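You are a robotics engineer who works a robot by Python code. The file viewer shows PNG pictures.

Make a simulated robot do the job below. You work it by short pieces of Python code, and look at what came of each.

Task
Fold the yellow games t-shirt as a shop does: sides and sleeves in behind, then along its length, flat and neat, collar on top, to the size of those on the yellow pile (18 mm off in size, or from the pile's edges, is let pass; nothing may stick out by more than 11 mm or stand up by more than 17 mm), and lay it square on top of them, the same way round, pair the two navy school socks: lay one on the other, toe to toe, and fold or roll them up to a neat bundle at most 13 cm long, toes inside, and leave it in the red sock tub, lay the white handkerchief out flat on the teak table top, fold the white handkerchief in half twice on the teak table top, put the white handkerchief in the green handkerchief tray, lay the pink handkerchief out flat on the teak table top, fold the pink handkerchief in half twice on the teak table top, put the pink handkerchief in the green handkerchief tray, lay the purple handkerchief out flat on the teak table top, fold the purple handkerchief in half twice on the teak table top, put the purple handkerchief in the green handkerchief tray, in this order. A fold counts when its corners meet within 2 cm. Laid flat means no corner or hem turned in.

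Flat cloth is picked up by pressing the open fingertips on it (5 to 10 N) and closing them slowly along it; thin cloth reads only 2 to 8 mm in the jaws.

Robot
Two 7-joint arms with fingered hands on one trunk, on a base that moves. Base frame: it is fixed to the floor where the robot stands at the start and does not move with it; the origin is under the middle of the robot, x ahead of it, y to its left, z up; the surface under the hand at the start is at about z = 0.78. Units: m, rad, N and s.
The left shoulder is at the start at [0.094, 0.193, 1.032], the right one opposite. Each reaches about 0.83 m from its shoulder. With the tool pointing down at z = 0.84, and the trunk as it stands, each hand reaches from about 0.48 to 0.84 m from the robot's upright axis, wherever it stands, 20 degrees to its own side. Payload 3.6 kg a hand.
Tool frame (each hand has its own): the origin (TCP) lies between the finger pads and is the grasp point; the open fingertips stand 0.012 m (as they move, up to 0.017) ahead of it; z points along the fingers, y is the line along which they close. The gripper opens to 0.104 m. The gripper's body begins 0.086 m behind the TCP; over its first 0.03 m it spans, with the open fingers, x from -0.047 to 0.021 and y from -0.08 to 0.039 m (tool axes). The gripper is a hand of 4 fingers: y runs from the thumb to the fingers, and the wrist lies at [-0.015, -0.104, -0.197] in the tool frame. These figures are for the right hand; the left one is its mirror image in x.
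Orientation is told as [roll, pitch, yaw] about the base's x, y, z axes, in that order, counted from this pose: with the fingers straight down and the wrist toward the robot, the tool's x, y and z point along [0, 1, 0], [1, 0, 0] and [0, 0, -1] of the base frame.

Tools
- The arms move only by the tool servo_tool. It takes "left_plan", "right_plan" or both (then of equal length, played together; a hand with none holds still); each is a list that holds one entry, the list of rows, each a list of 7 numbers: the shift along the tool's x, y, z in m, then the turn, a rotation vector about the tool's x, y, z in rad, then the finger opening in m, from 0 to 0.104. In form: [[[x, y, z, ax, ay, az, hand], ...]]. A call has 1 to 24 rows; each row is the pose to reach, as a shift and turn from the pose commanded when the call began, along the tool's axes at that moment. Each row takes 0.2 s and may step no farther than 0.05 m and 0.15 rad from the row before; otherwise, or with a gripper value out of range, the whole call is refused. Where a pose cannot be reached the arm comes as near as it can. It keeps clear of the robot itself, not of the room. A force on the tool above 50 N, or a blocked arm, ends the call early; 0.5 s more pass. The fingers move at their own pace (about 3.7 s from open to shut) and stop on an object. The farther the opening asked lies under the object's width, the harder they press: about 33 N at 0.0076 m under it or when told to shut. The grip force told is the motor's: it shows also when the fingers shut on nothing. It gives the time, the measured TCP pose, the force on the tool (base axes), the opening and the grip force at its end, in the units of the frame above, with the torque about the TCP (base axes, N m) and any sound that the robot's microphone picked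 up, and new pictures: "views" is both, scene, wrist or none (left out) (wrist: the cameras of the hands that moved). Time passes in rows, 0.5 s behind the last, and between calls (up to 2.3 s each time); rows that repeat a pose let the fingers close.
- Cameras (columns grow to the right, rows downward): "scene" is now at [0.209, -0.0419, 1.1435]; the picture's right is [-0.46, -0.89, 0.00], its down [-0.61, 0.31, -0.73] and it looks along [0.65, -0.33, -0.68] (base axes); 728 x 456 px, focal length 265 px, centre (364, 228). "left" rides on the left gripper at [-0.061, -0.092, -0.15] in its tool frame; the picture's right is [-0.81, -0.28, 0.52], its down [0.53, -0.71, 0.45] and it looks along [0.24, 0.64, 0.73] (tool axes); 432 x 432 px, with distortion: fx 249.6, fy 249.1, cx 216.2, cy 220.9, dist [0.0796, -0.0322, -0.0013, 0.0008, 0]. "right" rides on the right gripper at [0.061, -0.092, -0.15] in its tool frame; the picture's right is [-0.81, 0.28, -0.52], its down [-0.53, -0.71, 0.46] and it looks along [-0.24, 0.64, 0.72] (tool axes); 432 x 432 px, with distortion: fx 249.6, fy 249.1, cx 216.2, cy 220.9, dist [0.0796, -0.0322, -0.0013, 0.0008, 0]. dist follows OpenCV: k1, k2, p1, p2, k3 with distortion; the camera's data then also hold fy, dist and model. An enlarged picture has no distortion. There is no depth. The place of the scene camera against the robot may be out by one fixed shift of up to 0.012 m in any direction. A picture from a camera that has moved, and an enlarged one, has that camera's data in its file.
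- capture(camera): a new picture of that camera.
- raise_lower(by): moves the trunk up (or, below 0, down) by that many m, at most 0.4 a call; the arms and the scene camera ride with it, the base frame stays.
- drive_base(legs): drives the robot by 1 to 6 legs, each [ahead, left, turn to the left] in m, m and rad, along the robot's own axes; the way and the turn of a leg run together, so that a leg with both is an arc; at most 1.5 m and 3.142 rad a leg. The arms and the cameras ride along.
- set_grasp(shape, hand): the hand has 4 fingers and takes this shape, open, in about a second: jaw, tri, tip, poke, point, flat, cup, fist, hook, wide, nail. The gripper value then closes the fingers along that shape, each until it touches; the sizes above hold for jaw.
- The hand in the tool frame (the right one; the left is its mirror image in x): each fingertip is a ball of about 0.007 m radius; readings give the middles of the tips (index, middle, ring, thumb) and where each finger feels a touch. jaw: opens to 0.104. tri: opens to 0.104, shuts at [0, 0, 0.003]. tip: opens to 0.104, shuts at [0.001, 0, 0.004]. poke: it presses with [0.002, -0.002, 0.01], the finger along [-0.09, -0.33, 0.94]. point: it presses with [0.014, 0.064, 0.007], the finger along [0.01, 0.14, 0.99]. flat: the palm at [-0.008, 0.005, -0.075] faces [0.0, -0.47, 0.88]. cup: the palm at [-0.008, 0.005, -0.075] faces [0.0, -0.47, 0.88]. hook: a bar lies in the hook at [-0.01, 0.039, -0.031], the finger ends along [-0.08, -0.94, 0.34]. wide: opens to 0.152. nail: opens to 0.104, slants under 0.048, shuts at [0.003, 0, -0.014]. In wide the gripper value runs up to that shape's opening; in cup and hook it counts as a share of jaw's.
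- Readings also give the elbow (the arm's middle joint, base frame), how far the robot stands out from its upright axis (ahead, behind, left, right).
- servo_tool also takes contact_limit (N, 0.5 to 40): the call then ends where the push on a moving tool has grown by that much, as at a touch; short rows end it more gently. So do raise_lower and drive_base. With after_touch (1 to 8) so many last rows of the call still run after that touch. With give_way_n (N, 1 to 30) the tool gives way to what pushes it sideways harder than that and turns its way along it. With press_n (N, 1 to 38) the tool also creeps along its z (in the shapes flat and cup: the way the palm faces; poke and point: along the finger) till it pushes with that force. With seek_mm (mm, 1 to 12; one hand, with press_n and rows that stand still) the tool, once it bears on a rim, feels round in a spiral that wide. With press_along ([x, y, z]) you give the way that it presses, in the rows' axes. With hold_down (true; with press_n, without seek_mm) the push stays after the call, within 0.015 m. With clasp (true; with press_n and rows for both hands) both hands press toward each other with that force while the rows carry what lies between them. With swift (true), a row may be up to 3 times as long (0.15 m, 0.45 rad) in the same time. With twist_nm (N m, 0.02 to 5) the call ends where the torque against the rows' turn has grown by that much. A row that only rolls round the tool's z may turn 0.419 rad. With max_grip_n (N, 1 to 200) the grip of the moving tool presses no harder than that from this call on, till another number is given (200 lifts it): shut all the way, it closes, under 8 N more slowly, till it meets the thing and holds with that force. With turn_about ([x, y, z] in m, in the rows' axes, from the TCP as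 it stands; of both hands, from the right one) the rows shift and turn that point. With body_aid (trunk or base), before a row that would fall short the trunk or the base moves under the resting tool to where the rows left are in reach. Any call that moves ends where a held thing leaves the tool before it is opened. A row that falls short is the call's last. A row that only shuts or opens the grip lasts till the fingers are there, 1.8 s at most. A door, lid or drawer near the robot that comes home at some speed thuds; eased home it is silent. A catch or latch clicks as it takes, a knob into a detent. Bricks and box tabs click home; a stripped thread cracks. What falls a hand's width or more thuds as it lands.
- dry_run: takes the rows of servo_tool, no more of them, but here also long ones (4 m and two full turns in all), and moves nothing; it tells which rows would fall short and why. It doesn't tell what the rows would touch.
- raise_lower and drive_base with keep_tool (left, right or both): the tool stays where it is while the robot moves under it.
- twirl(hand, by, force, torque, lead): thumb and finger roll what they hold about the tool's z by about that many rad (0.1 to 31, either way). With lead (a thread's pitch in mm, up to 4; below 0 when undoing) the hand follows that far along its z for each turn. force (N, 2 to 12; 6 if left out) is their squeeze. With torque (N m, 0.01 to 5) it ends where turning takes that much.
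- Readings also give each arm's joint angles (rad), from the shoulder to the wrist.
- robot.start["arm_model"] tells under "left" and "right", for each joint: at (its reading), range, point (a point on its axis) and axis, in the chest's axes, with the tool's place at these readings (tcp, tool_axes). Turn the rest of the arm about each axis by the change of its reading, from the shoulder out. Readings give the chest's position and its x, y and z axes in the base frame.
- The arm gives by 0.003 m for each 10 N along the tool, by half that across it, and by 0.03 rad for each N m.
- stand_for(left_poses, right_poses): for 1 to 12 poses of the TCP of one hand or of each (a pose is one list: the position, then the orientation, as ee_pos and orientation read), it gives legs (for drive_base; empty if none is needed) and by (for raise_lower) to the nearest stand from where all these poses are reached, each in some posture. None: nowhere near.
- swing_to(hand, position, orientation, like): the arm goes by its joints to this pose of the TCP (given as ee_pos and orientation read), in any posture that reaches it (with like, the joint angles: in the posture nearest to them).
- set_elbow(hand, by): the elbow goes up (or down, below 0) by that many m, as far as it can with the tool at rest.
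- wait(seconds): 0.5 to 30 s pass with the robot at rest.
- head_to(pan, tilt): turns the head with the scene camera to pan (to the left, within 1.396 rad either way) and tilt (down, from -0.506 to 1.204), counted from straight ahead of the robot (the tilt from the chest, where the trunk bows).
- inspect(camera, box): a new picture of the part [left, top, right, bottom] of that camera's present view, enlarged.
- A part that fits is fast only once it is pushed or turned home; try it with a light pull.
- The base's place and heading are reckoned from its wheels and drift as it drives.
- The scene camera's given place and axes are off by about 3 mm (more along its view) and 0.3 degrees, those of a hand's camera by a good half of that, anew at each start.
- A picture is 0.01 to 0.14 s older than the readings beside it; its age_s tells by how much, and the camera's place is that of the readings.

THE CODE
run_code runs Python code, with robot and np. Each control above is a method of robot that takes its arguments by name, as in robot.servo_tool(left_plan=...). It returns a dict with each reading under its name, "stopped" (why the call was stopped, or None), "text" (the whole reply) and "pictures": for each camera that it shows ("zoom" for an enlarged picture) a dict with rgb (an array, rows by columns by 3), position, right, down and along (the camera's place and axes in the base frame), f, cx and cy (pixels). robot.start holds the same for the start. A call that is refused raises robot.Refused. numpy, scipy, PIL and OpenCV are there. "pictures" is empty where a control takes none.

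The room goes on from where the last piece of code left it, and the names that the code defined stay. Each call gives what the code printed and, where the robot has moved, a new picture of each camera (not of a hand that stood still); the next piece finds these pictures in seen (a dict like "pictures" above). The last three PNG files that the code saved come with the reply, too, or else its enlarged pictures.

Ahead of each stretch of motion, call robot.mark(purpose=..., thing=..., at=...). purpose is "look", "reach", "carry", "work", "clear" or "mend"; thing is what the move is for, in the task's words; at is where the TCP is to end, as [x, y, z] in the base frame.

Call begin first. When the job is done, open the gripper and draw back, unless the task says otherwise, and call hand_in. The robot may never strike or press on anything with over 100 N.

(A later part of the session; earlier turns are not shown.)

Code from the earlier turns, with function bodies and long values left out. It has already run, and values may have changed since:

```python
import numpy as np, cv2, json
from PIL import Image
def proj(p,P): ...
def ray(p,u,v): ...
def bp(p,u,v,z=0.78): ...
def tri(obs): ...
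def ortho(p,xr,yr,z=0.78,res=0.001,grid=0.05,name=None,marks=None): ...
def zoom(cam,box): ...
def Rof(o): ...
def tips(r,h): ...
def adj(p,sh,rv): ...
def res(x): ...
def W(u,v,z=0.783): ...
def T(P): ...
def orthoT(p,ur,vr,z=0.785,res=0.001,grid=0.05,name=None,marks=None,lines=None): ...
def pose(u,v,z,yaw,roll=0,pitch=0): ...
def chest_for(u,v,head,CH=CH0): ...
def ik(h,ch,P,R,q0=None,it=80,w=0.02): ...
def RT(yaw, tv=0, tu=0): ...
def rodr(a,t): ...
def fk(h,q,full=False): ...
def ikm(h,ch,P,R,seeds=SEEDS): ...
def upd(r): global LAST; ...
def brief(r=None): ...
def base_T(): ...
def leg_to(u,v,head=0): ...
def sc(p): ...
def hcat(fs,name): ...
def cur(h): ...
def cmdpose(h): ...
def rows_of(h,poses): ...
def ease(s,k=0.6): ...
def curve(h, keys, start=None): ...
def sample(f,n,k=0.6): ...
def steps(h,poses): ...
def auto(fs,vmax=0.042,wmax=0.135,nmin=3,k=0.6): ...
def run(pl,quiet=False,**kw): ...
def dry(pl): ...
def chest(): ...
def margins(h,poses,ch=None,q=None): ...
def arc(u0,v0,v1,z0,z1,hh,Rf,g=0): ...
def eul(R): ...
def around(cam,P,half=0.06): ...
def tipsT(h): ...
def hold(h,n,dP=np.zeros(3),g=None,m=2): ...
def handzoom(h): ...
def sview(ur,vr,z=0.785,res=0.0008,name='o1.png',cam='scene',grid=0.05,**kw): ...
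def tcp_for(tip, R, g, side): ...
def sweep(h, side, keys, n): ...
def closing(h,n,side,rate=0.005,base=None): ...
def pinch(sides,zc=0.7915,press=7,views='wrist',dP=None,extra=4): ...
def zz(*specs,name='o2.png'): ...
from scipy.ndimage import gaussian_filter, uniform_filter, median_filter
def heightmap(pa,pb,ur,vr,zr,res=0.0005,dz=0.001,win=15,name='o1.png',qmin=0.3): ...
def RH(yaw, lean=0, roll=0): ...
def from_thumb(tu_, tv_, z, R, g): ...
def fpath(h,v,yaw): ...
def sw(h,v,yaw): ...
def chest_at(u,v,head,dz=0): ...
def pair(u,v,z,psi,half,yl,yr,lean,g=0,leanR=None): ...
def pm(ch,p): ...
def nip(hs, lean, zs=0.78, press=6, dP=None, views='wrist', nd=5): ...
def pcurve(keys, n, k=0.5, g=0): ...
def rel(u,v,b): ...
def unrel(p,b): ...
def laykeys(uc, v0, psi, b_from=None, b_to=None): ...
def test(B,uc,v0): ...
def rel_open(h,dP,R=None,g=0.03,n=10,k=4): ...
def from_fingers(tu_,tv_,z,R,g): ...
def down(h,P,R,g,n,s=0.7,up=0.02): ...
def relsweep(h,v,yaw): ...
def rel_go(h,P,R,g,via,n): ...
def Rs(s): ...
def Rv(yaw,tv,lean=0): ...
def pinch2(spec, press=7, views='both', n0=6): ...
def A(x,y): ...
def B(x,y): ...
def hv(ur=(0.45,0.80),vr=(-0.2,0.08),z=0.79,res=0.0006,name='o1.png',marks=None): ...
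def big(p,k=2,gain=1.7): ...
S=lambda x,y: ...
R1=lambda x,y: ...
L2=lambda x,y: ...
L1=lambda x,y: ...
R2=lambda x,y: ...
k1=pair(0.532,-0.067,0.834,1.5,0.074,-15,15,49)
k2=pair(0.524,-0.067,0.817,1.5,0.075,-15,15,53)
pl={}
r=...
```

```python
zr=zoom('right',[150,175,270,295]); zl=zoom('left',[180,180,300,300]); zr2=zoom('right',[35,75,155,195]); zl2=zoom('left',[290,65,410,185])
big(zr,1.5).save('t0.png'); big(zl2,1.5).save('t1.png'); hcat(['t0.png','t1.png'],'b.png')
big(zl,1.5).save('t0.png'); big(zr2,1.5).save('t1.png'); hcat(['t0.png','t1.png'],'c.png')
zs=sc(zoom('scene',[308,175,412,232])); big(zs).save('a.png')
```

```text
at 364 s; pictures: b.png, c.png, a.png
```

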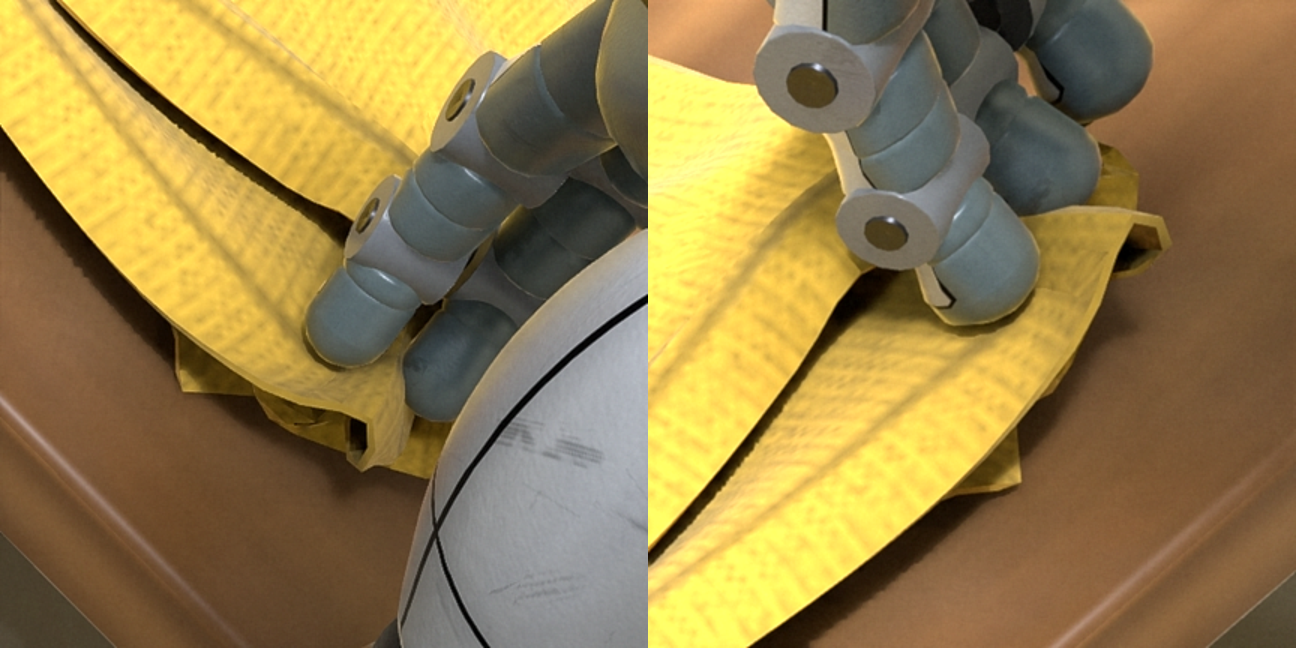

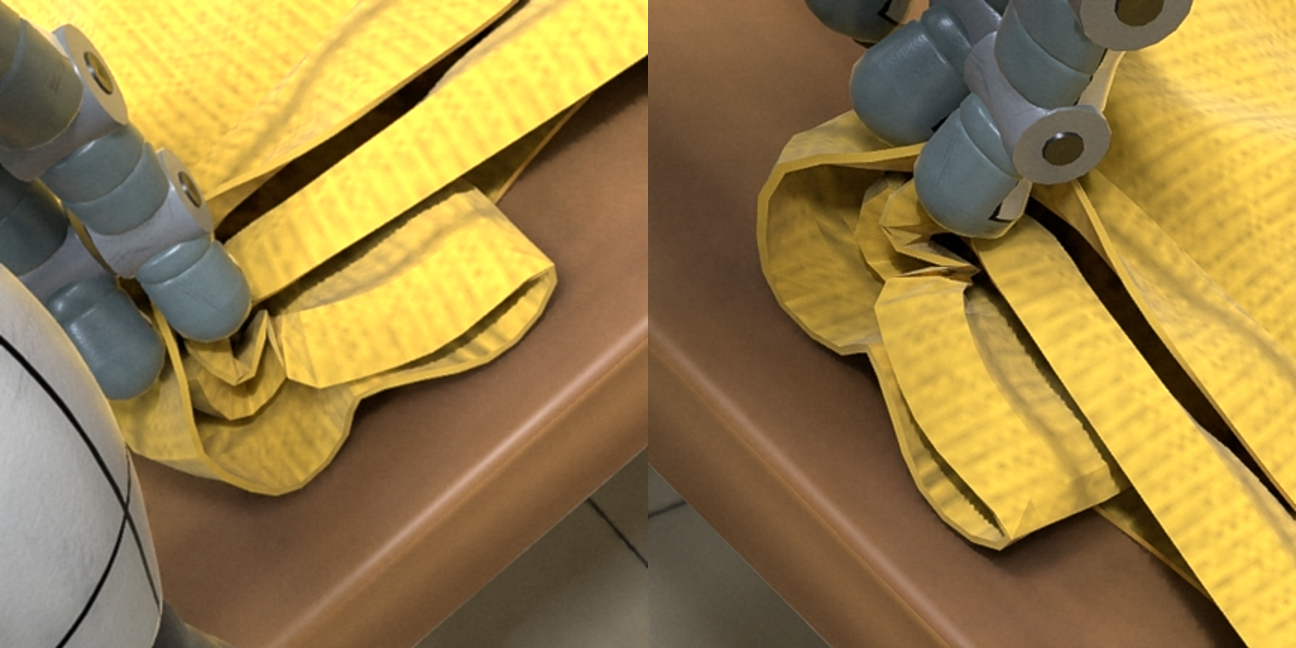

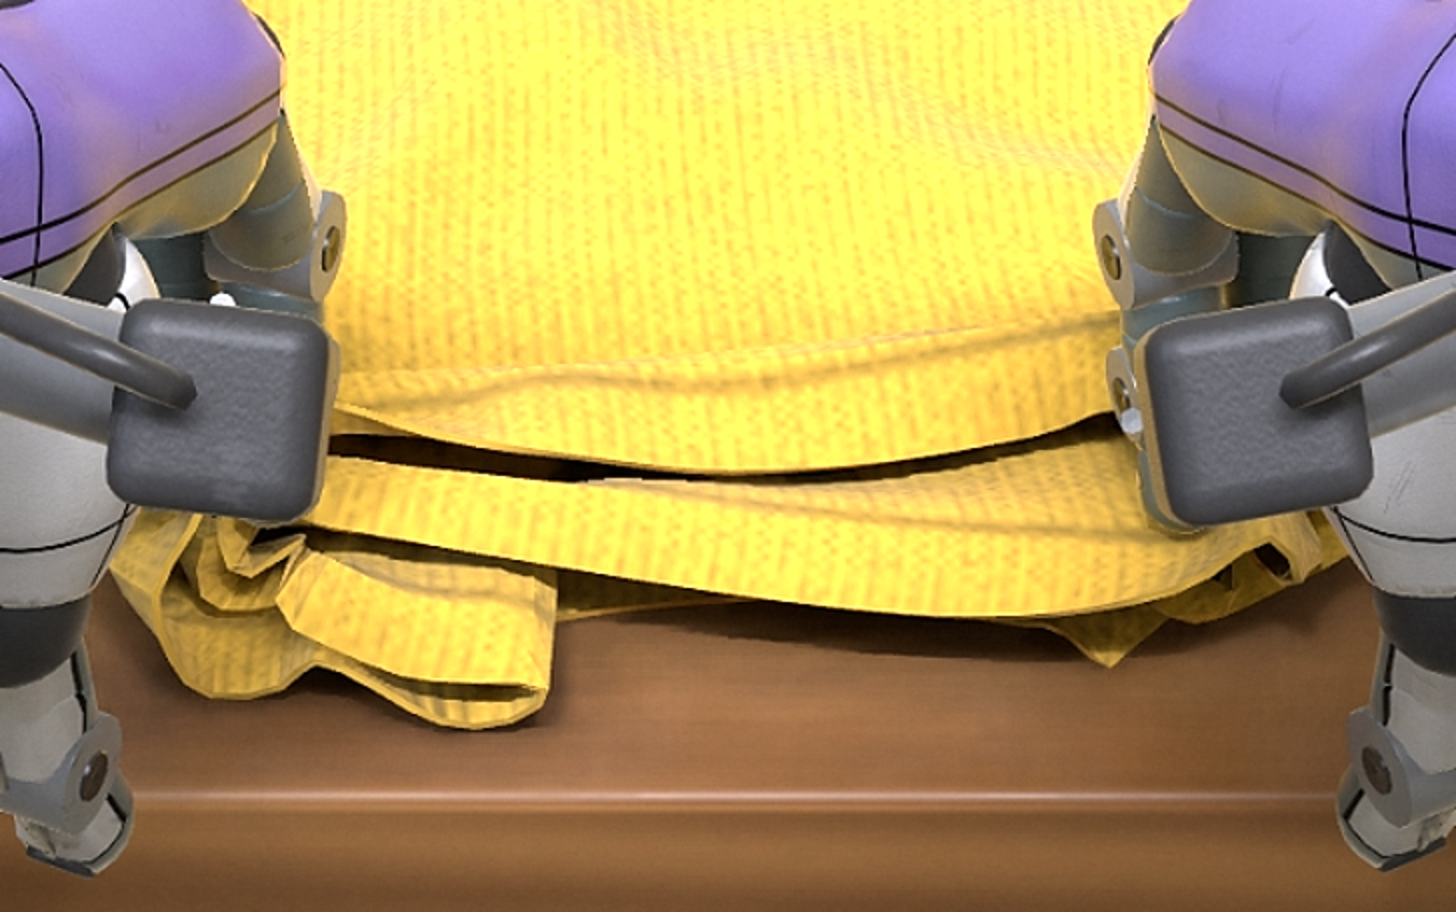

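```python
def vis_box(p,ur,vr,z):
    c=proj(p,np.array([W(a,b,z) for a in np.linspace(*ur,5) for b in np.linspace(*vr,5)])); c=c[c[:,0]>-9000]; H,Wd=p['rgb'].shape[:2]
    return [int(max(0,c[:,0].min()-3)),int(max(0,c[:,1].min()-3)),int(min(Wd,c[:,0].max()+3)),int(min(H,c[:,1].max()+3))]
for n,obs in dict(rc=[R1(362,470),L2(1168,245)],rtip=[R1(180,390),L2(1020,484)],rfront=[R1(305,198),L2(835,305)],lfl=[L1(553,265),R2(1003,548)],lfl2=[L1(280,492),R2(765,200)],lfl3=[L1(352,388),R2(872,345)]).items():
    X,e=tri(obs); print(n,np.round(T(X),4),np.round(e,4))
```

```text
rc [ 0.4801 -0.15    0.8049] [0.0008 0.0008]
rtip [ 0.482  -0.1234  0.7839] [0.0008 0.0008]
rfront [ 0.4994 -0.1159  0.8183] [0.0003 0.0003]
lfl [ 0.471  -0.041   0.7924] [0. 0.]
lfl2 [0.4683 0.0077 0.808 ] [0.0041 0.0041]
lfl3 [ 0.477  -0.0075  0.7956] [0.0005 0.0005]
at 364 s; pictures: none, as the robot has not moved
```

```python
pl_=robot.capture(camera='left')['pictures']['left']; pr_=robot.capture(camera='right')['pictures']['right']
za=zoom('left',vis_box(pl_,(0.47,0.74),(-0.17,0.04),0.805)); zb=zoom('right',vis_box(pr_,(0.47,0.74),(-0.17,0.04),0.805))
ps=robot.capture(camera='scene')['pictures']['scene']; zc=sc(zoom('scene',vis_box(sc(ps),(0.47,0.74),(-0.17,0.04),0.805)))
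Hh,Q=heightmap(za,zb,(0.46,0.75),(-0.18,0.05),(0.78,0.84),name='o1.png',win=21,qmin=0.2)
```

```text
at 364 s; pictures: o1.png
```

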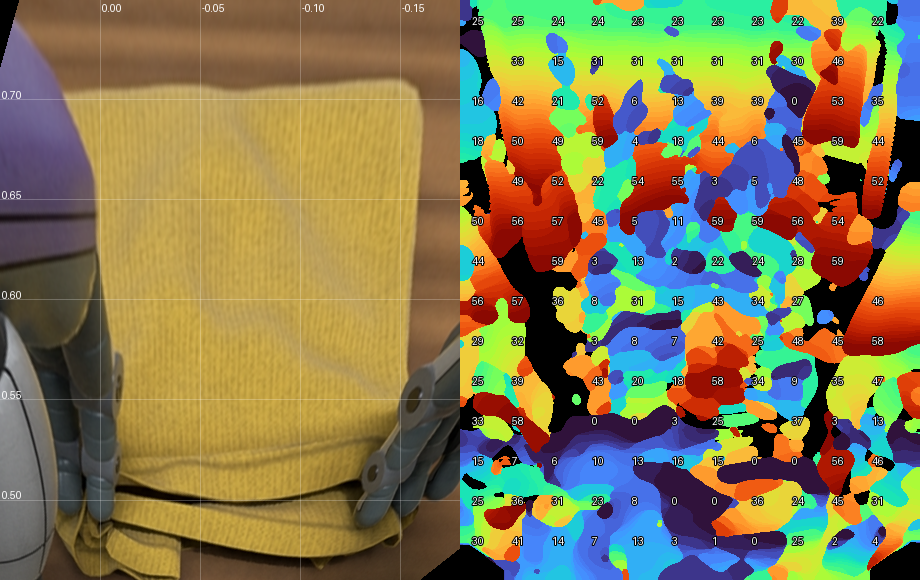

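```python
def shade(p,z,ur=(0.5,0.74),vr=(-0.17,0.04),res=0.0007):
    a=orthoT(p,ur,vr,z=z,res=res).astype(float)[...,:2].sum(-1); a=np.log(a+5)
    return gaussian_filter(a,4)-gaussian_filter(a,22)
rows_=[]
for z in (0.805,0.815,0.825,0.835):
    a,b,c=shade(za,z),shade(zb,z),shade(zc,z)
    im=np.stack([a,c,b],-1); rows_.append(np.uint8(np.clip(128+im*1500,0,255)))
    s=(slice(60,250),slice(80,230)); f=lambda x,y:np.corrcoef(x[s].ravel(),y[s].ravel())[0,1]
Image.fromarray(np.hstack(rows_)).save('o1.png')
for z in np.arange(0.795,0.845,0.005):
    a,b,c=shade(za,z),shade(zb,z),shade(zc,z); o=[]
    for s in ((slice(60,140),slice(80,220)),(slice(120,200),slice(80,220)),(slice(180,260),slice(90,220))):
        f=lambda x,y:np.corrcoef(x[s].ravel(),y[s].ravel())[0,1]; o+=[f(a,b),f(a,c),f(b,c)]
    print(round(z,3),np.round(o,2))
```

```text
0.795 [0.05 0.72 0.23 0.01 0.76 0.31 0.03 0.65 0.66]
0.8 [0.32 0.75 0.36 0.15 0.74 0.39 0.   0.61 0.63]
0.805 [ 0.64  0.67  0.51  0.24  0.68  0.39 -0.01  0.57  0.58]
0.81 [ 0.91  0.72  0.74  0.28  0.55  0.37 -0.02  0.5   0.55]
0.815 [ 0.81 -0.43 -0.05  0.28  0.38  0.33  0.04  0.45  0.51]
0.82 [ 0.83 -0.6  -0.63  0.3   0.14  0.19  0.18  0.5   0.48]
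0.825 [ 0.81 -0.43 -0.57  0.55 -0.04  0.09  0.24  0.46  0.45]
0.83 [ 0.81 -0.15 -0.31  0.79  0.01  0.15  0.23  0.37  0.44]
0.835 [ 0.73  0.56  0.37  0.84 -0.36 -0.27  0.2   0.27  0.39]
0.84 [ 0.69  0.2   0.56  0.82 -0.23 -0.23  0.3   0.14  0.24]
at 364 s; pictures: o1.png
```

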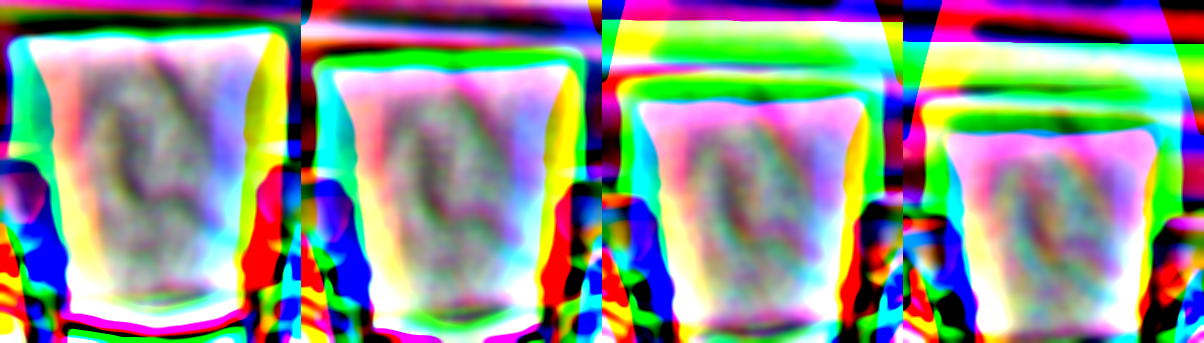

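```python
pl={}
for h,yaw,(vf,zf,ue) in (('left',-14,(-0.020,0.7955,0.489)),('right',15,(-0.126,0.800,0.490))):
    P,R=cur(h); g=0.049; t0=P+R@np.array([0,(g+0.014)/2,0.0035]); u0,v0,z0=T(t0)
    f=curve(h,[(0.2,W(u0-0.002,v0,0.832),RH(yaw,10),0.034),(0.45,W(0.462,vf,0.828),RH(yaw,26),0.014),(0.62,W(0.450,vf,zf+0.002),RH(yaw,33),0.013),(0.7,W(0.456,vf,zf),RH(yaw,33),0.013),(1,W(ue,vf,zf+0.002),RH(yaw,33),0.013)],start=(t0,R,g))
    rows=[]
    for i in range(20):
        p,R_,g_=f((i+1)/20); rows.append((tcp_for(p,R_,g_,1),R_,max(g_,0.013)))
    pl[h]=rows; print(h,steps(h,rows),margins(h,rows)[::3],np.round([T(p+R_@np.array([0,-(g_+0.014)/2,0.0035])) for p,R_,g_ in rows[10::2]],3))
r=dry(pl)
```

```text
left (np.float64(0.013158241198762312), np.float64(0.05585053606381869)) [0.5, 0.43, 0.33, 0.28, 0.33, 0.37, 0.42] [[ 0.43  -0.015  0.795]
 [ 0.429 -0.015  0.782]
 [ 0.439 -0.015  0.781]
 [ 0.449 -0.015  0.781]
 [ 0.46  -0.015  0.782]]
right (np.float64(0.011383456818002461), np.float64(0.05585053606381866)) [0.53, 0.45, 0.35, 0.29, 0.33, 0.37, 0.43] [[ 0.43  -0.132  0.798]
 [ 0.429 -0.132  0.786]
 [ 0.439 -0.132  0.785]
 [ 0.449 -0.132  0.786]
 [ 0.461 -0.132  0.786]]
every row is in reach
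left fingertips at the last pose, as now bent (base frame): [[0.477, -0.164, 0.806], [0.485, -0.149, 0.807], [0.492, -0.133, 0.81], [0.432, -0.131, 0.772]]
right fingertips at the last pose, as now bent (base frame): [[0.454, -0.247, 0.812], [0.454, -0.264, 0.812], [0.452, -0.281, 0.816], [0.399, -0.253, 0.777]]
at 364 s; pictures: scene
```

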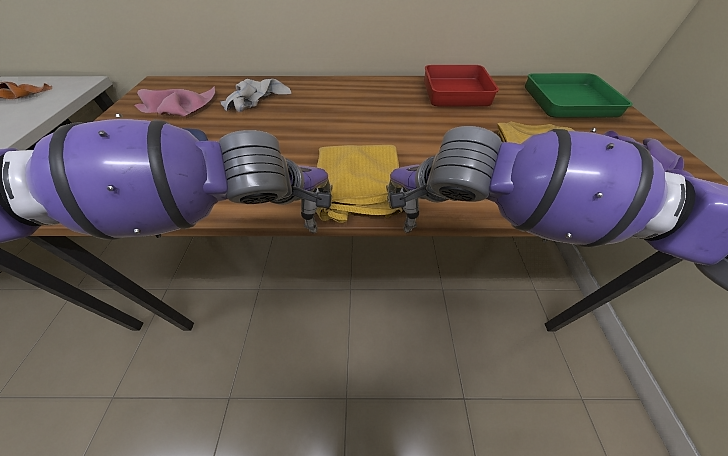

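```python
pl={}
for h,yaw,(vf,zf,ue) in (('left',-14,(-0.020,0.7955,0.489)),('right',15,(-0.126,0.800,0.490))):
    P,R=cur(h); g=0.049; t0=P+R@np.array([0,(g+0.014)/2,0.0035]); u0,v0,z0=T(t0)
    f=curve(h,[(0.2,W(u0-0.002,v0,0.832),RH(yaw,8),0.028),(0.45,W(0.462,vf,0.828),RH(yaw,19),0.0),(0.62,W(0.451,vf,zf+0.002),RH(yaw,24),0.0),(0.7,W(0.456,vf,zf),RH(yaw,24),0.0),(1,W(ue,vf,zf+0.002),RH(yaw,24),0.0)],start=(t0,R,g))
    rows=[]
    for i in range(21):
        p,R_,g_=f((i+1)/21); rows.append((tcp_for(p,R_,g_-0.005,1),R_,g_ if g_>0.0125 else 0.0))
    pl[h]=rows
r=dry(pl)
if r['text'].startswith('every'):
    robot.mark(purpose='work',thing='yellow games t-shirt',at=list(pl['right'][-1][0]))
    r=run(pl,views='both')
    hv(z=0.795)
    z=zoom('scene',[300,130,430,235]); Image.fromarray(z['rgb']).save('o3.png')
    zz(('right',[0,60,330,390]),('left',[102,60,432,390]))
    print(np.round(tipsT('left'),4),np.round(tipsT('right'),4))
```

```text
every row is in reach
left fingertips at the last pose, as now bent (base frame): [[0.485, -0.169, 0.808], [0.493, -0.154, 0.808], [0.5, -0.138, 0.811], [0.436, -0.133, 0.782]]
right fingertips at the last pose, as now bent (base frame): [[0.463, -0.247, 0.813], [0.463, -0.264, 0.813], [0.462, -0.281, 0.817], [0.403, -0.253, 0.787]]
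t 369.0 stopped None
  left T [ 0.4834 -0.0191  0.7986] ori [  0.1 -23.6 -14.2] F [-0.1, -0.2, 0.0] open 0.0 grip 33.0 q [1.737, 0.754, -1.688, 2.049, 0.033, -1.08, 1.525]
  right T [ 0.4847 -0.1277  0.8029] ori [  0.  -24.1  15.2] F [-0.6, -0.3, 0.1] open 0.0 grip 33.2 q [1.552, 0.728, -1.456, 2.04, 0.038, -1.077, 1.34]
  > left joints allow a turn about the tool's z of: [5.934, -1.92]
  > right joints allow a turn about the tool's z of: [1.396, -1.222]
  err left [-0.0002 -0.0004 -0.0003] 0.008
  err right [ 0.     -0.0002 -0.0005] 0.004
[[ 0.482  -0.0254  0.7972]
 [ 0.4906 -0.0071  0.7973]
 [ 0.4894  0.0077  0.7964]
 [ 0.491  -0.0179  0.8049]] [[ 0.4846 -0.1215  0.8011]
 [ 0.4926 -0.1389  0.8003]
 [ 0.4925 -0.1552  0.8021]
 [ 0.4883 -0.1294  0.8054]]
at 371 s; pictures: scene, right, left, o1.png, o3.png, o2.png
```

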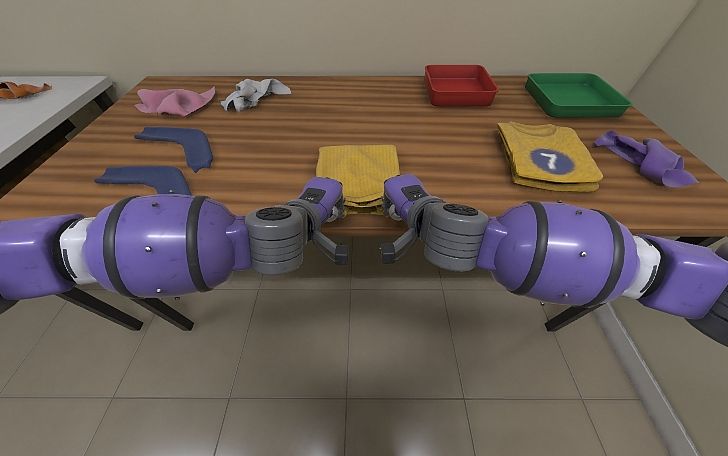

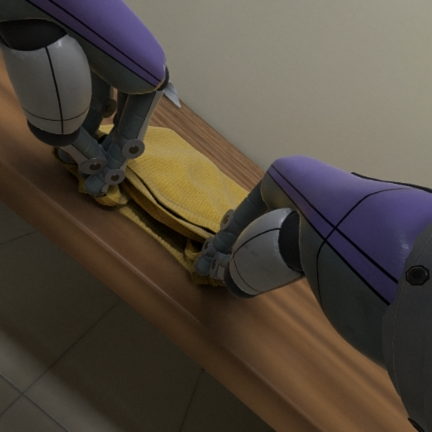

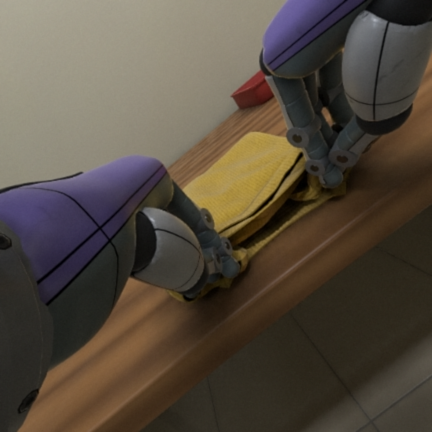

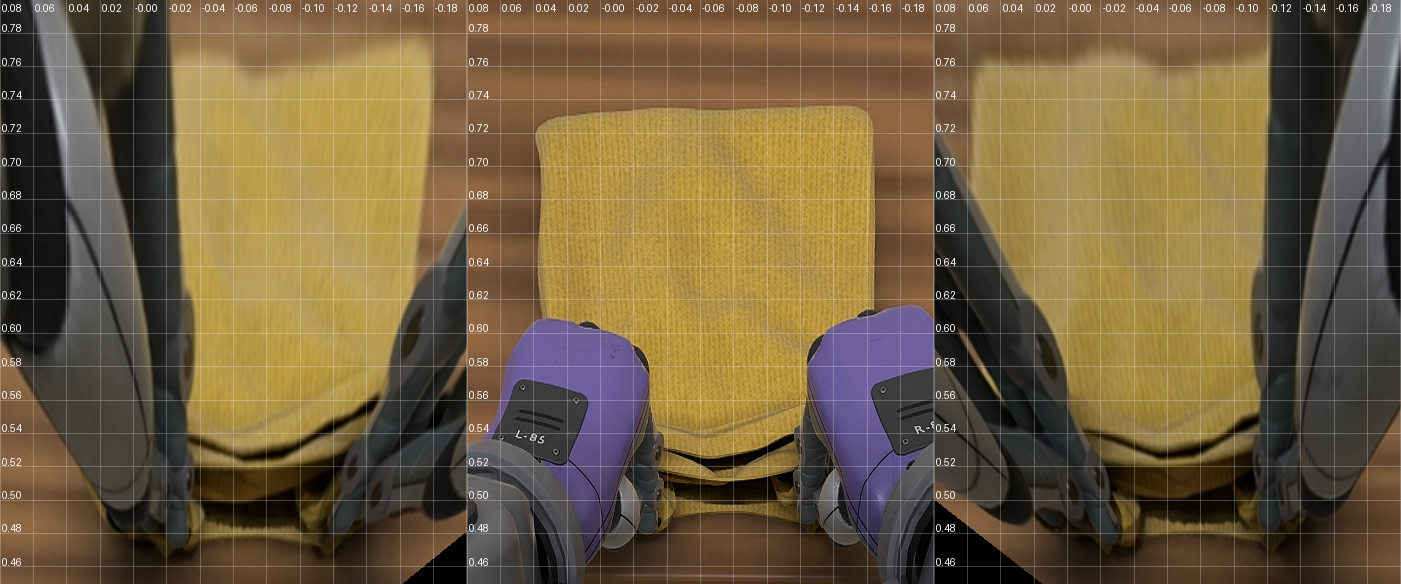

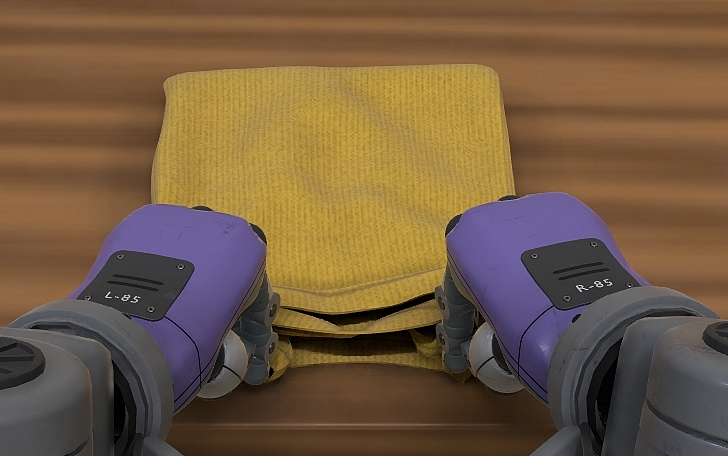

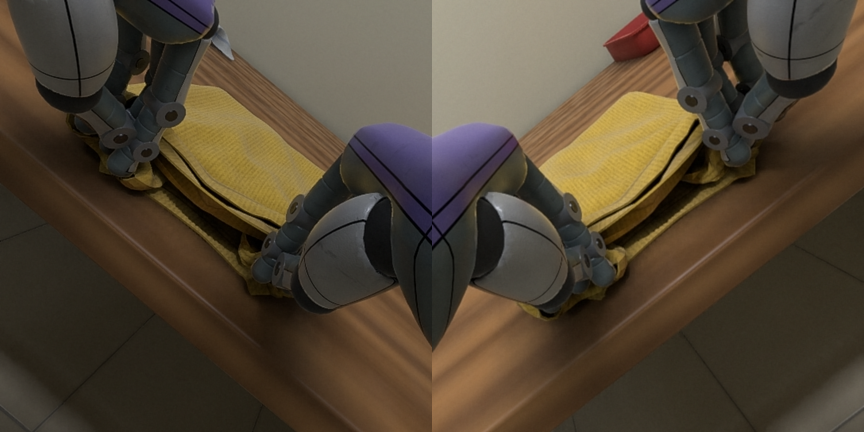

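```python
zr=zoom('right',[160,200,280,320]); zl=zoom('left',[150,200,270,320]); zr2=zoom('right',[40,110,160,230]); zl2=zoom('left',[260,110,380,230])
big(zr,1.5,2).save('t0.png'); big(zl2,1.5,2).save('t1.png'); hcat(['t0.png','t1.png'],'b.png')
big(zl,1.5,2).save('t0.png'); big(zr2,1.5,2).save('t1.png'); hcat(['t0.png','t1.png'],'c.png')
```

```text
at 373 s; pictures: b.png, c.png
```

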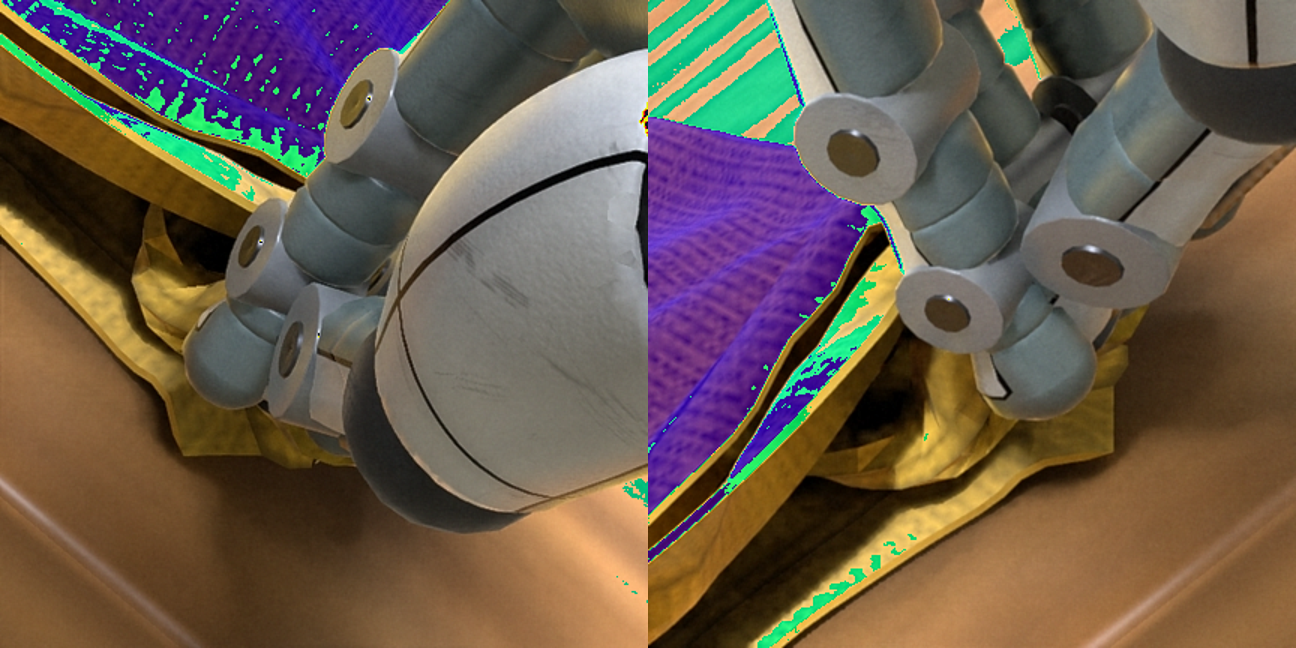

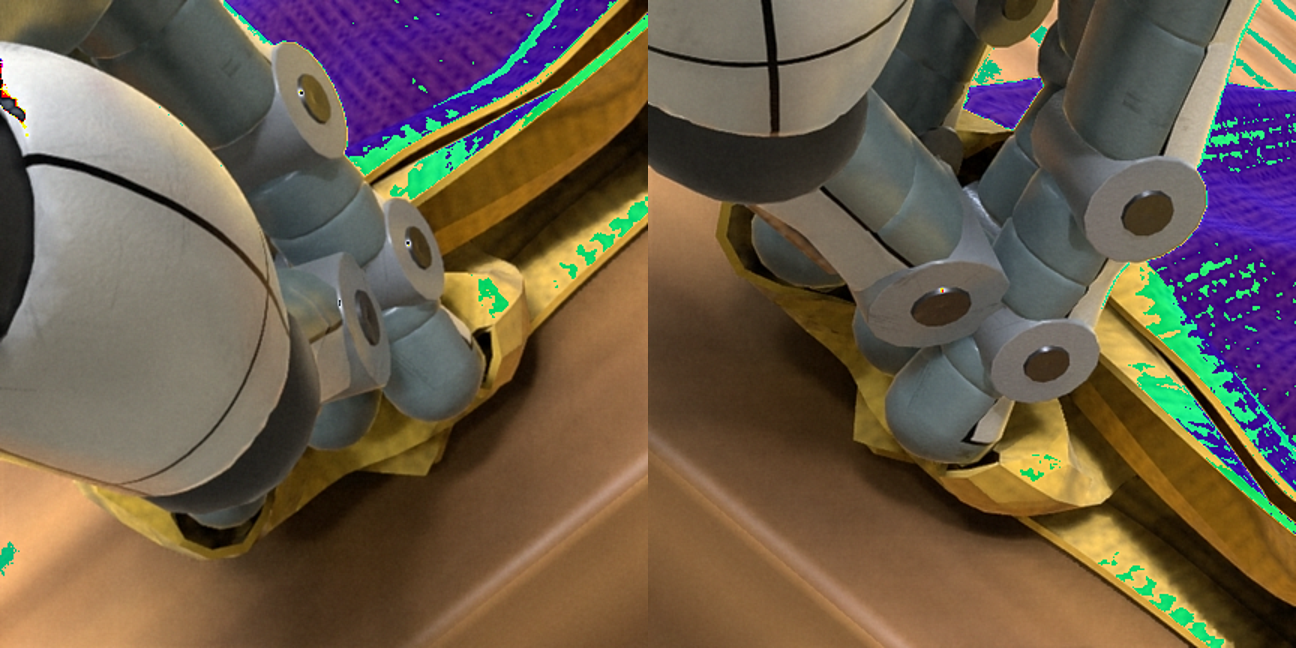

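```python
def big(p,k=2,gain=1.7): 
    I=Image.fromarray(np.clip(p['rgb'].astype(float)*gain,0,255).astype(np.uint8)); return I.resize((int(I.width*k),int(I.height*k)),Image.BICUBIC)
pl={}
for h,yaw,du,vf in (('left',-14,0.013,0.002),('right',15,0.010,-0.134)):
    P,R=cur(h)
    Pe=from_fingers(0.553,vf,0.838,RH(yaw,-6),0.05)
    f=curve(h,[(0.17,P+W(du,0,0),R,0.0),(0.3,P+W(du-0.012,0,0.008),R,0.0),(0.55,P+W(-0.005,0,0.048),RH(yaw,14),0.022),(1,Pe,RH(yaw,-6),0.05)],start=(P,R,0.0))
    rows=[f((i+1)/17) for i in range(17)]; pl[h]=[(p,r_,g_ if g_>0.0125 else 0.0) for p,r_,g_ in rows]
r=dry(pl)
if r['text'].startswith('every'):
    robot.mark(purpose='work',thing='yellow games t-shirt',at=list(pl['right'][-1][0]))
    r=run(pl,views='both')
    hv(z=0.795)
    z=zoom('scene',[300,130,430,235]); Image.fromarray(z['rgb']).save('o3.png')
    zr=zoom('right',[0,130,290,420]); zl=zoom('left',[142,130,432,420]); big(zl,1.5,1.5).save('t0.png'); big(zr,1.5,1.5).save('t1.png'); hcat(['t0.png','t1.png'],'b.png')
    print(np.round(tipsT('left'),4),np.round(tipsT('right'),4))
```

```text
every row is in reach
left fingertips at the last pose, as now bent (base frame): [[0.501, -0.136, 0.844], [0.514, -0.124, 0.84], [0.519, -0.106, 0.844], [0.515, -0.136, 0.846]]
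right fingertips at the last pose, as now bent (base frame): [[0.465, -0.271, 0.842], [0.467, -0.29, 0.841], [0.465, -0.305, 0.844], [0.469, -0.279, 0.846]]
t 379.5 stopped None
  left T [0.5222 0.0104 0.8446] ori [  0.1   5.8 -13.9] F [0.0, -0.3, 0.0] open 0.049 grip 0.1 q [2.063, 0.639, -1.644, 1.669, 1.073, -1.101, 0.92]
  right T [ 0.5222 -0.1415  0.8454] ori [-0.1  6.  14.9] F [-0.5, 0.0, 0.1] open 0.0478 grip 0.1 q [1.888, 0.559, -1.395, 1.635, 0.969, -1.251, 0.843]
  > left joints allow a turn about the tool's z of: [1.745, -2.094]
  > right joints allow a turn about the tool's z of: [1.92, -1.745]
  err left [-0.0002  0.0008 -0.0002] 0.004
  err right [-0.0004  0.0007  0.0006] 0.002
[[ 0.5513 -0.0021  0.8378]
 [ 0.555   0.0133  0.8373]
 [ 0.5604  0.0306  0.8413]
 [ 0.4903  0.0185  0.8441]] [[ 0.5503 -0.1276  0.8375]
 [ 0.556  -0.1442  0.838 ]
 [ 0.56   -0.1595  0.8415]
 [ 0.4912 -0.1512  0.8456]]
at 379 s; pictures: scene, right, left, o1.png, o3.png, b.png
```

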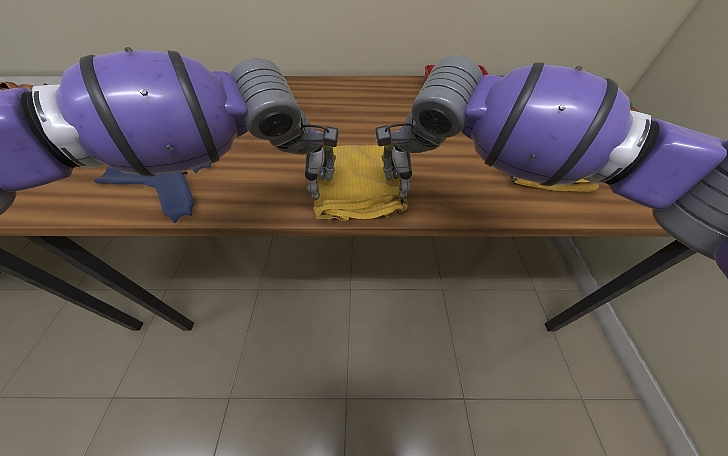

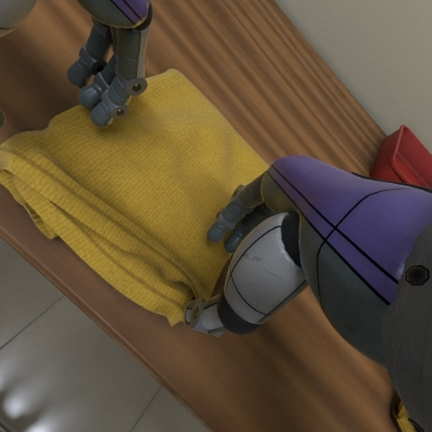

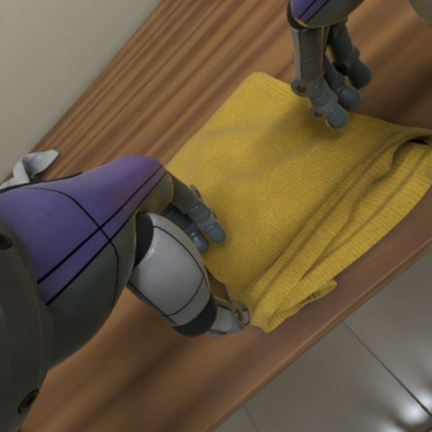

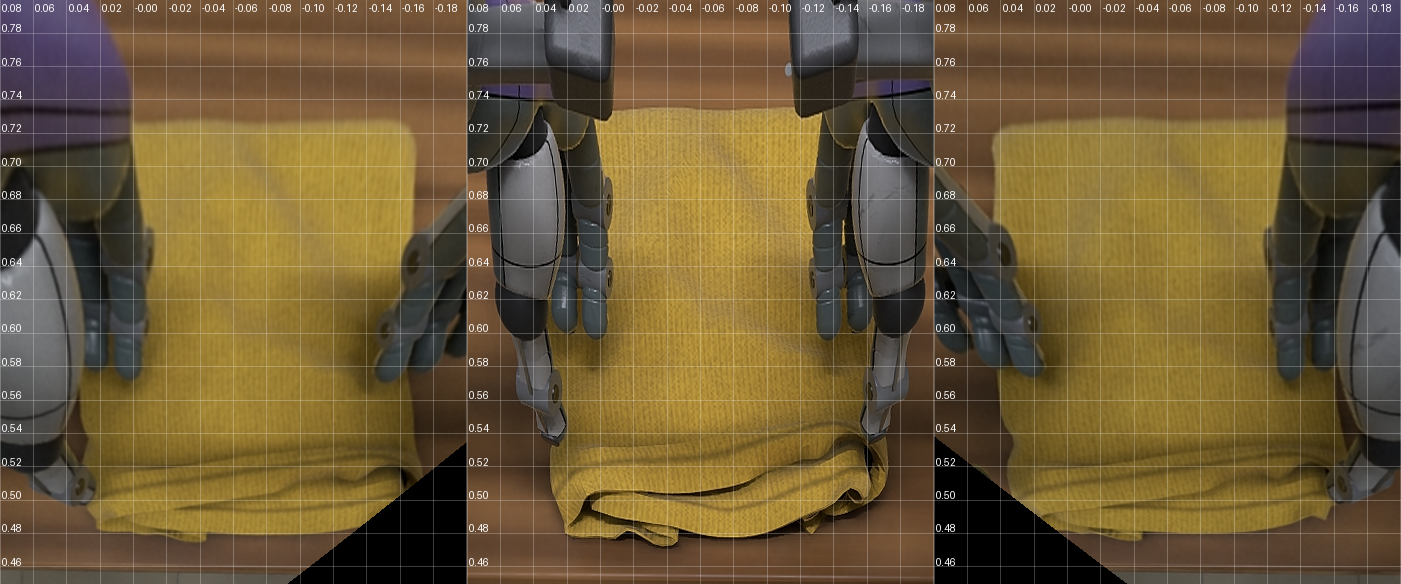

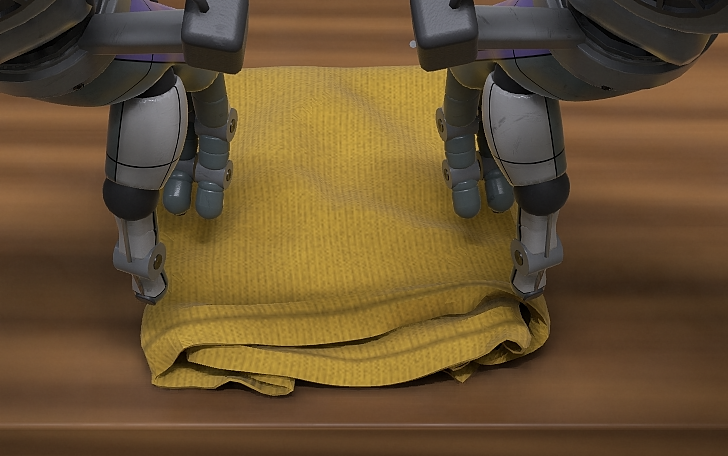

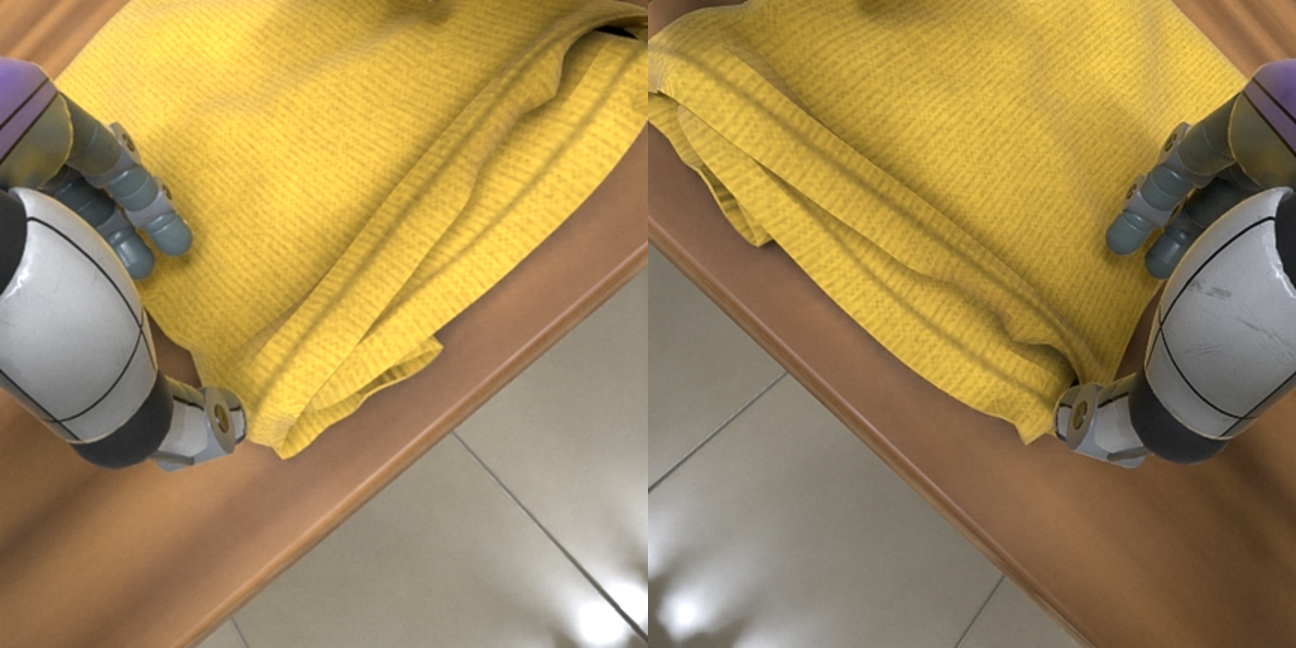

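```python
print(base_T())
def poses_drag(h,yaw,vf,lean,g=0.09):
    return [(from_fingers(0.546+(0.467-0.546)*s,vf,0.794,RH(yaw,lean*s),g),RH(yaw,lean*s),g) for s in np.linspace(0,1,9)]+[(from_fingers(0.458,vf,0.794,RH(yaw,lean),0.008),RH(yaw,lean),0)]+[(W(0.45+0.15*s*s,vf,0.79+0.19*s),RH(yaw,lean*(1-s)),0) for s in (0.25,0.5,0.75,1)]
for ub in (-0.075,-0.12,-0.16):
    for lean in (50,62):
        print(ub,lean,[margins(h,poses_drag(h,yaw,vf,lean),ch=chest_at(ub,-0.078,0)) for h,yaw,vf in (('left',-12,0.002),('right',13,-0.135))])
```

```text
(np.float64(-0.07538831810048273), np.float64(-0.0780485201267803), np.float64(-0.3855224841499698))
-0.075 50 [[0.68, 0.57, 0.49, 0.43, 0.4, 0.39, 0.41, 0.45, 0.51, 0.46, 0.28, 0.33, 0.61, 0.61], [0.69, 0.59, 0.51, 0.45, 0.42, 0.41, 0.43, 0.47, 0.52, 0.47, 0.3, 0.34, 0.61, 0.6]]
-0.075 62 [[0.68, 0.56, 0.48, 0.43, 0.42, 0.45, 0.51, 0.6, 0.71, 0.61, 0.32, 0.3, 0.57, 0.6], [0.69, 0.58, 0.49, 0.45, 0.44, 0.47, 0.53, 0.61, 0.73, 0.62, 0.34, 0.32, 0.59, 0.59]]
-0.12 50 [[0.88, 0.76, 0.67, 0.6, 0.56, 0.54, 0.55, 0.58, 0.63, 0.59, 0.43, 0.5, 0.71, 0.66], [0.89, 0.78, 0.68, 0.62, 0.57, 0.56, 0.56, 0.59, 0.64, 0.6, 0.45, 0.52, 0.69, 0.64]]
-0.12 62 [[0.88, 0.75, 0.65, 0.59, 0.57, 0.59, 0.64, 0.73, 0.83, 0.73, 0.46, 0.47, 0.73, 0.65], [0.89, 0.76, 0.67, 0.61, 0.59, 0.61, 0.66, 0.74, 0.85, 0.75, 0.48, 0.49, 0.71, 0.64]]
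-0.16 50 [[0.94, 0.95, 0.84, 0.76, 0.71, 0.69, 0.69, 0.71, 0.76, 0.72, 0.58, 0.67, 0.8, 0.52], [0.89, 0.95, 0.86, 0.78, 0.73, 0.7, 0.7, 0.72, 0.77, 0.73, 0.59, 0.69, 0.79, 0.46]]
-0.16 62 [[0.94, 0.93, 0.82, 0.75, 0.72, 0.73, 0.78, 0.85, 0.84, 0.86, 0.6, 0.63, 0.83, 0.52], [0.89, 0.95, 0.84, 0.77, 0.74, 0.75, 0.79, 0.87, 0.86, 0.86, 0.62, 0.65, 0.82, 0.46]]
at 379 s; pictures: none, as the robot has not moved
```

```python
pl={}
for h,yaw,vf in (('left',-12,0.000),('right',13,-0.134)):
    P,R=cur(h); g=0.049; t0=P+R@np.array([0,(g+0.014)/2,0.0035])
    f=curve(h,[(0.7,W(0.546,vf,0.808),RH(yaw,-3),0.082),(1,W(0.546,vf,0.797),RH(yaw,-2),0.088)],start=(t0,R,g))
    rows=[]
    for i in range(8):
        p,R_,g_=f((i+1)/8); rows.append((tcp_for(p,R_,g_,1),R_,g_))
    pl[h]=rows
robot.mark(purpose='work',thing='yellow games t-shirt',at=list(W(0.45,-0.135,0.78)))
r=run(pl,quiet=True)
r=run({h:hold(h,4,W(0,0,-0.004)) for h in pl},press_n=3.5,views='none')
print(np.round(tipsT('left'),4),np.round(tipsT('right'),4))
```

```text
t 383.7 stopped None
  left T [0.4966 0.0099 0.8005] ori [  0.    1.8 -11.8] F [-0.3, 0.5, 4.0] open 0.0854 grip 0.1 q [1.969, 0.689, -1.693, 1.808, 0.829, -1.061, 1.14]
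  right T [ 0.4968 -0.1457  0.8001] ori [ 0.1  1.5 13. ] F [-1.4, -0.7, 3.6] open 0.088 grip 0.1 q [1.778, 0.63, -1.447, 1.785, 0.757, -1.183, 1.021]
  > left joints allow a turn about the tool's z of: [2.269, -2.443]
  > right joints allow a turn about the tool's z of: [2.443, -2.094]
  err left [0.     0.     0.0021] 0.006
  err right [0.     0.0002 0.0015] 0.007
[[ 0.5452 -0.0064  0.7957]
 [ 0.549   0.0108  0.7945]
 [ 0.5523  0.0271  0.7975]
 [ 0.4456  0.0204  0.7992]] [[ 0.5456 -0.1283  0.7948]
 [ 0.5487 -0.1449  0.7946]
 [ 0.5531 -0.1599  0.7982]
 [ 0.4459 -0.1576  0.7985]]
at 384 s; pictures: scene, right, left
```

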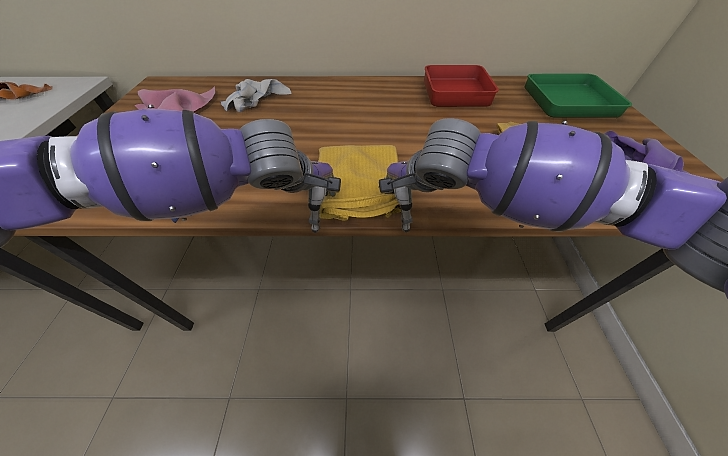

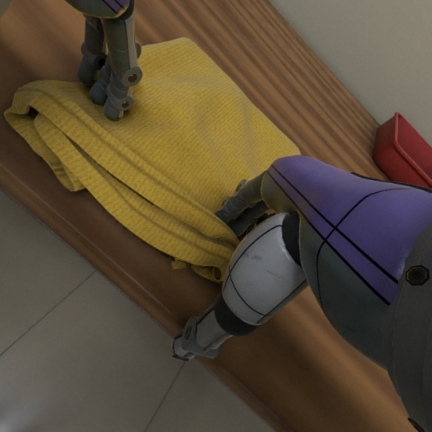

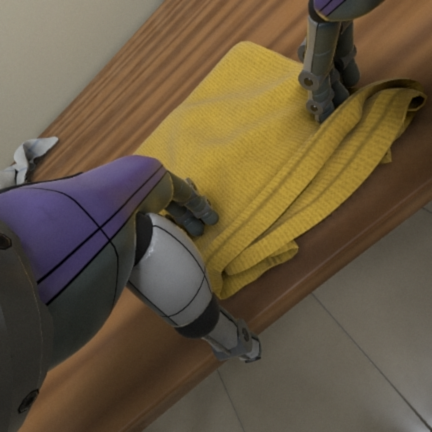

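```python
orthoT(seen['left'],(0.42,0.56),(-0.2,0.06),z=0.78,res=0.0005,grid=0.02,name='t0.png'); orthoT(seen['right'],(0.42,0.56),(-0.2,0.06),z=0.78,res=0.0005,grid=0.02,name='t1.png'); hcat(['t0.png','t1.png'],'a.png')
pl={}
for h,yaw in (('left',-12),('right',13)):
    P,R=cmdpose(h); g=0.088; t0=P+R@np.array([0,(g+0.014)/2,0.0035]); u0,v0,z0=T(t0); print(u0,v0,z0)
    f=curve(h,[(0.4,W(0.512,v0,z0),RH(yaw,14),g),(1,W(0.474,v0,z0),RH(yaw,54),g)],start=(t0,R,g))
    rows=[]
    for i in range(14):
        p,R_,g_=f(ease((i+1)/14,0.3)); rows.append((tcp_for(p,R_,g_,1),R_,g_))
    pl[h]=rows
print([steps(h,p) for h,p in pl.items()])
r=dry(pl)
if r['text'].startswith('every'):
    r=run(pl,views='both')
    z=zoom('scene',[290,140,440,255]); Image.fromarray(z['rgb']).save('o3.png')
    zr=zoom('right',[0,40,340,400]); zl=zoom('left',[92,40,432,400]); big(zl,1.5,1.6).save('t0.png'); big(zr,1.5,1.6).save('t1.png'); hcat(['t0.png','t1.png'],'b.png')
    print(np.round(tipsT('left'),4),np.round(tipsT('right'),4))
```

```text
0.5464669881054396 -0.0005292160825205323 0.7942238179172215
0.5465162034878652 -0.13404448576139444 0.7942008070754422
[(np.float64(0.006839434578425926), np.float64(0.09701487125464975)), (np.float64(0.006845951634272707), np.float64(0.09701487125464982))]
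every row is in reach
left fingertips at the last pose, as now bent (base frame): [[0.453, -0.133, 0.795], [0.462, -0.118, 0.794], [0.468, -0.102, 0.796], [0.402, -0.099, 0.712]]
right fingertips at the last pose, as now bent (base frame): [[0.421, -0.251, 0.794], [0.42, -0.268, 0.794], [0.417, -0.283, 0.797], [0.358, -0.254, 0.711]]
t 387.1 stopped None
  left T [0.4425 0.0065 0.7559] ori [ -0.5 -54.1 -11.7] F [1.1, -0.5, 3.1] open 0.0872 grip 0.1 q [1.328, 0.782, -1.766, 1.92, -1.058, -1.241, 2.044]
  right T [ 0.441  -0.1411  0.7555] ori [ -0.1 -53.5  13.1] F [-0.1, -0.8, 2.4] open 0.0875 grip 0.1 q [1.159, 0.738, -1.546, 1.913, -1.091, -1.121, 1.922]
  > left joints allow a turn about the tool's z of: [1.92, -3.316]
  > right joints allow a turn about the tool's z of: [3.142, -2.094]
  err left [0.0006 0.0003 0.0009] 0.006
  err right [-0.001   0.0003  0.0005] 0.009
[[ 0.4733 -0.007   0.7951]
 [ 0.4779  0.0111  0.7947]
 [ 0.4788  0.0274  0.7976]
 [ 0.4149  0.012   0.7121]] [[ 0.4727 -0.1277  0.7946]
 [ 0.4751 -0.144   0.7941]
 [ 0.4773 -0.16    0.7968]
 [ 0.4132 -0.1478  0.7117]]
at 387 s; pictures: scene, right, left, a.png, o3.png, b.png
```

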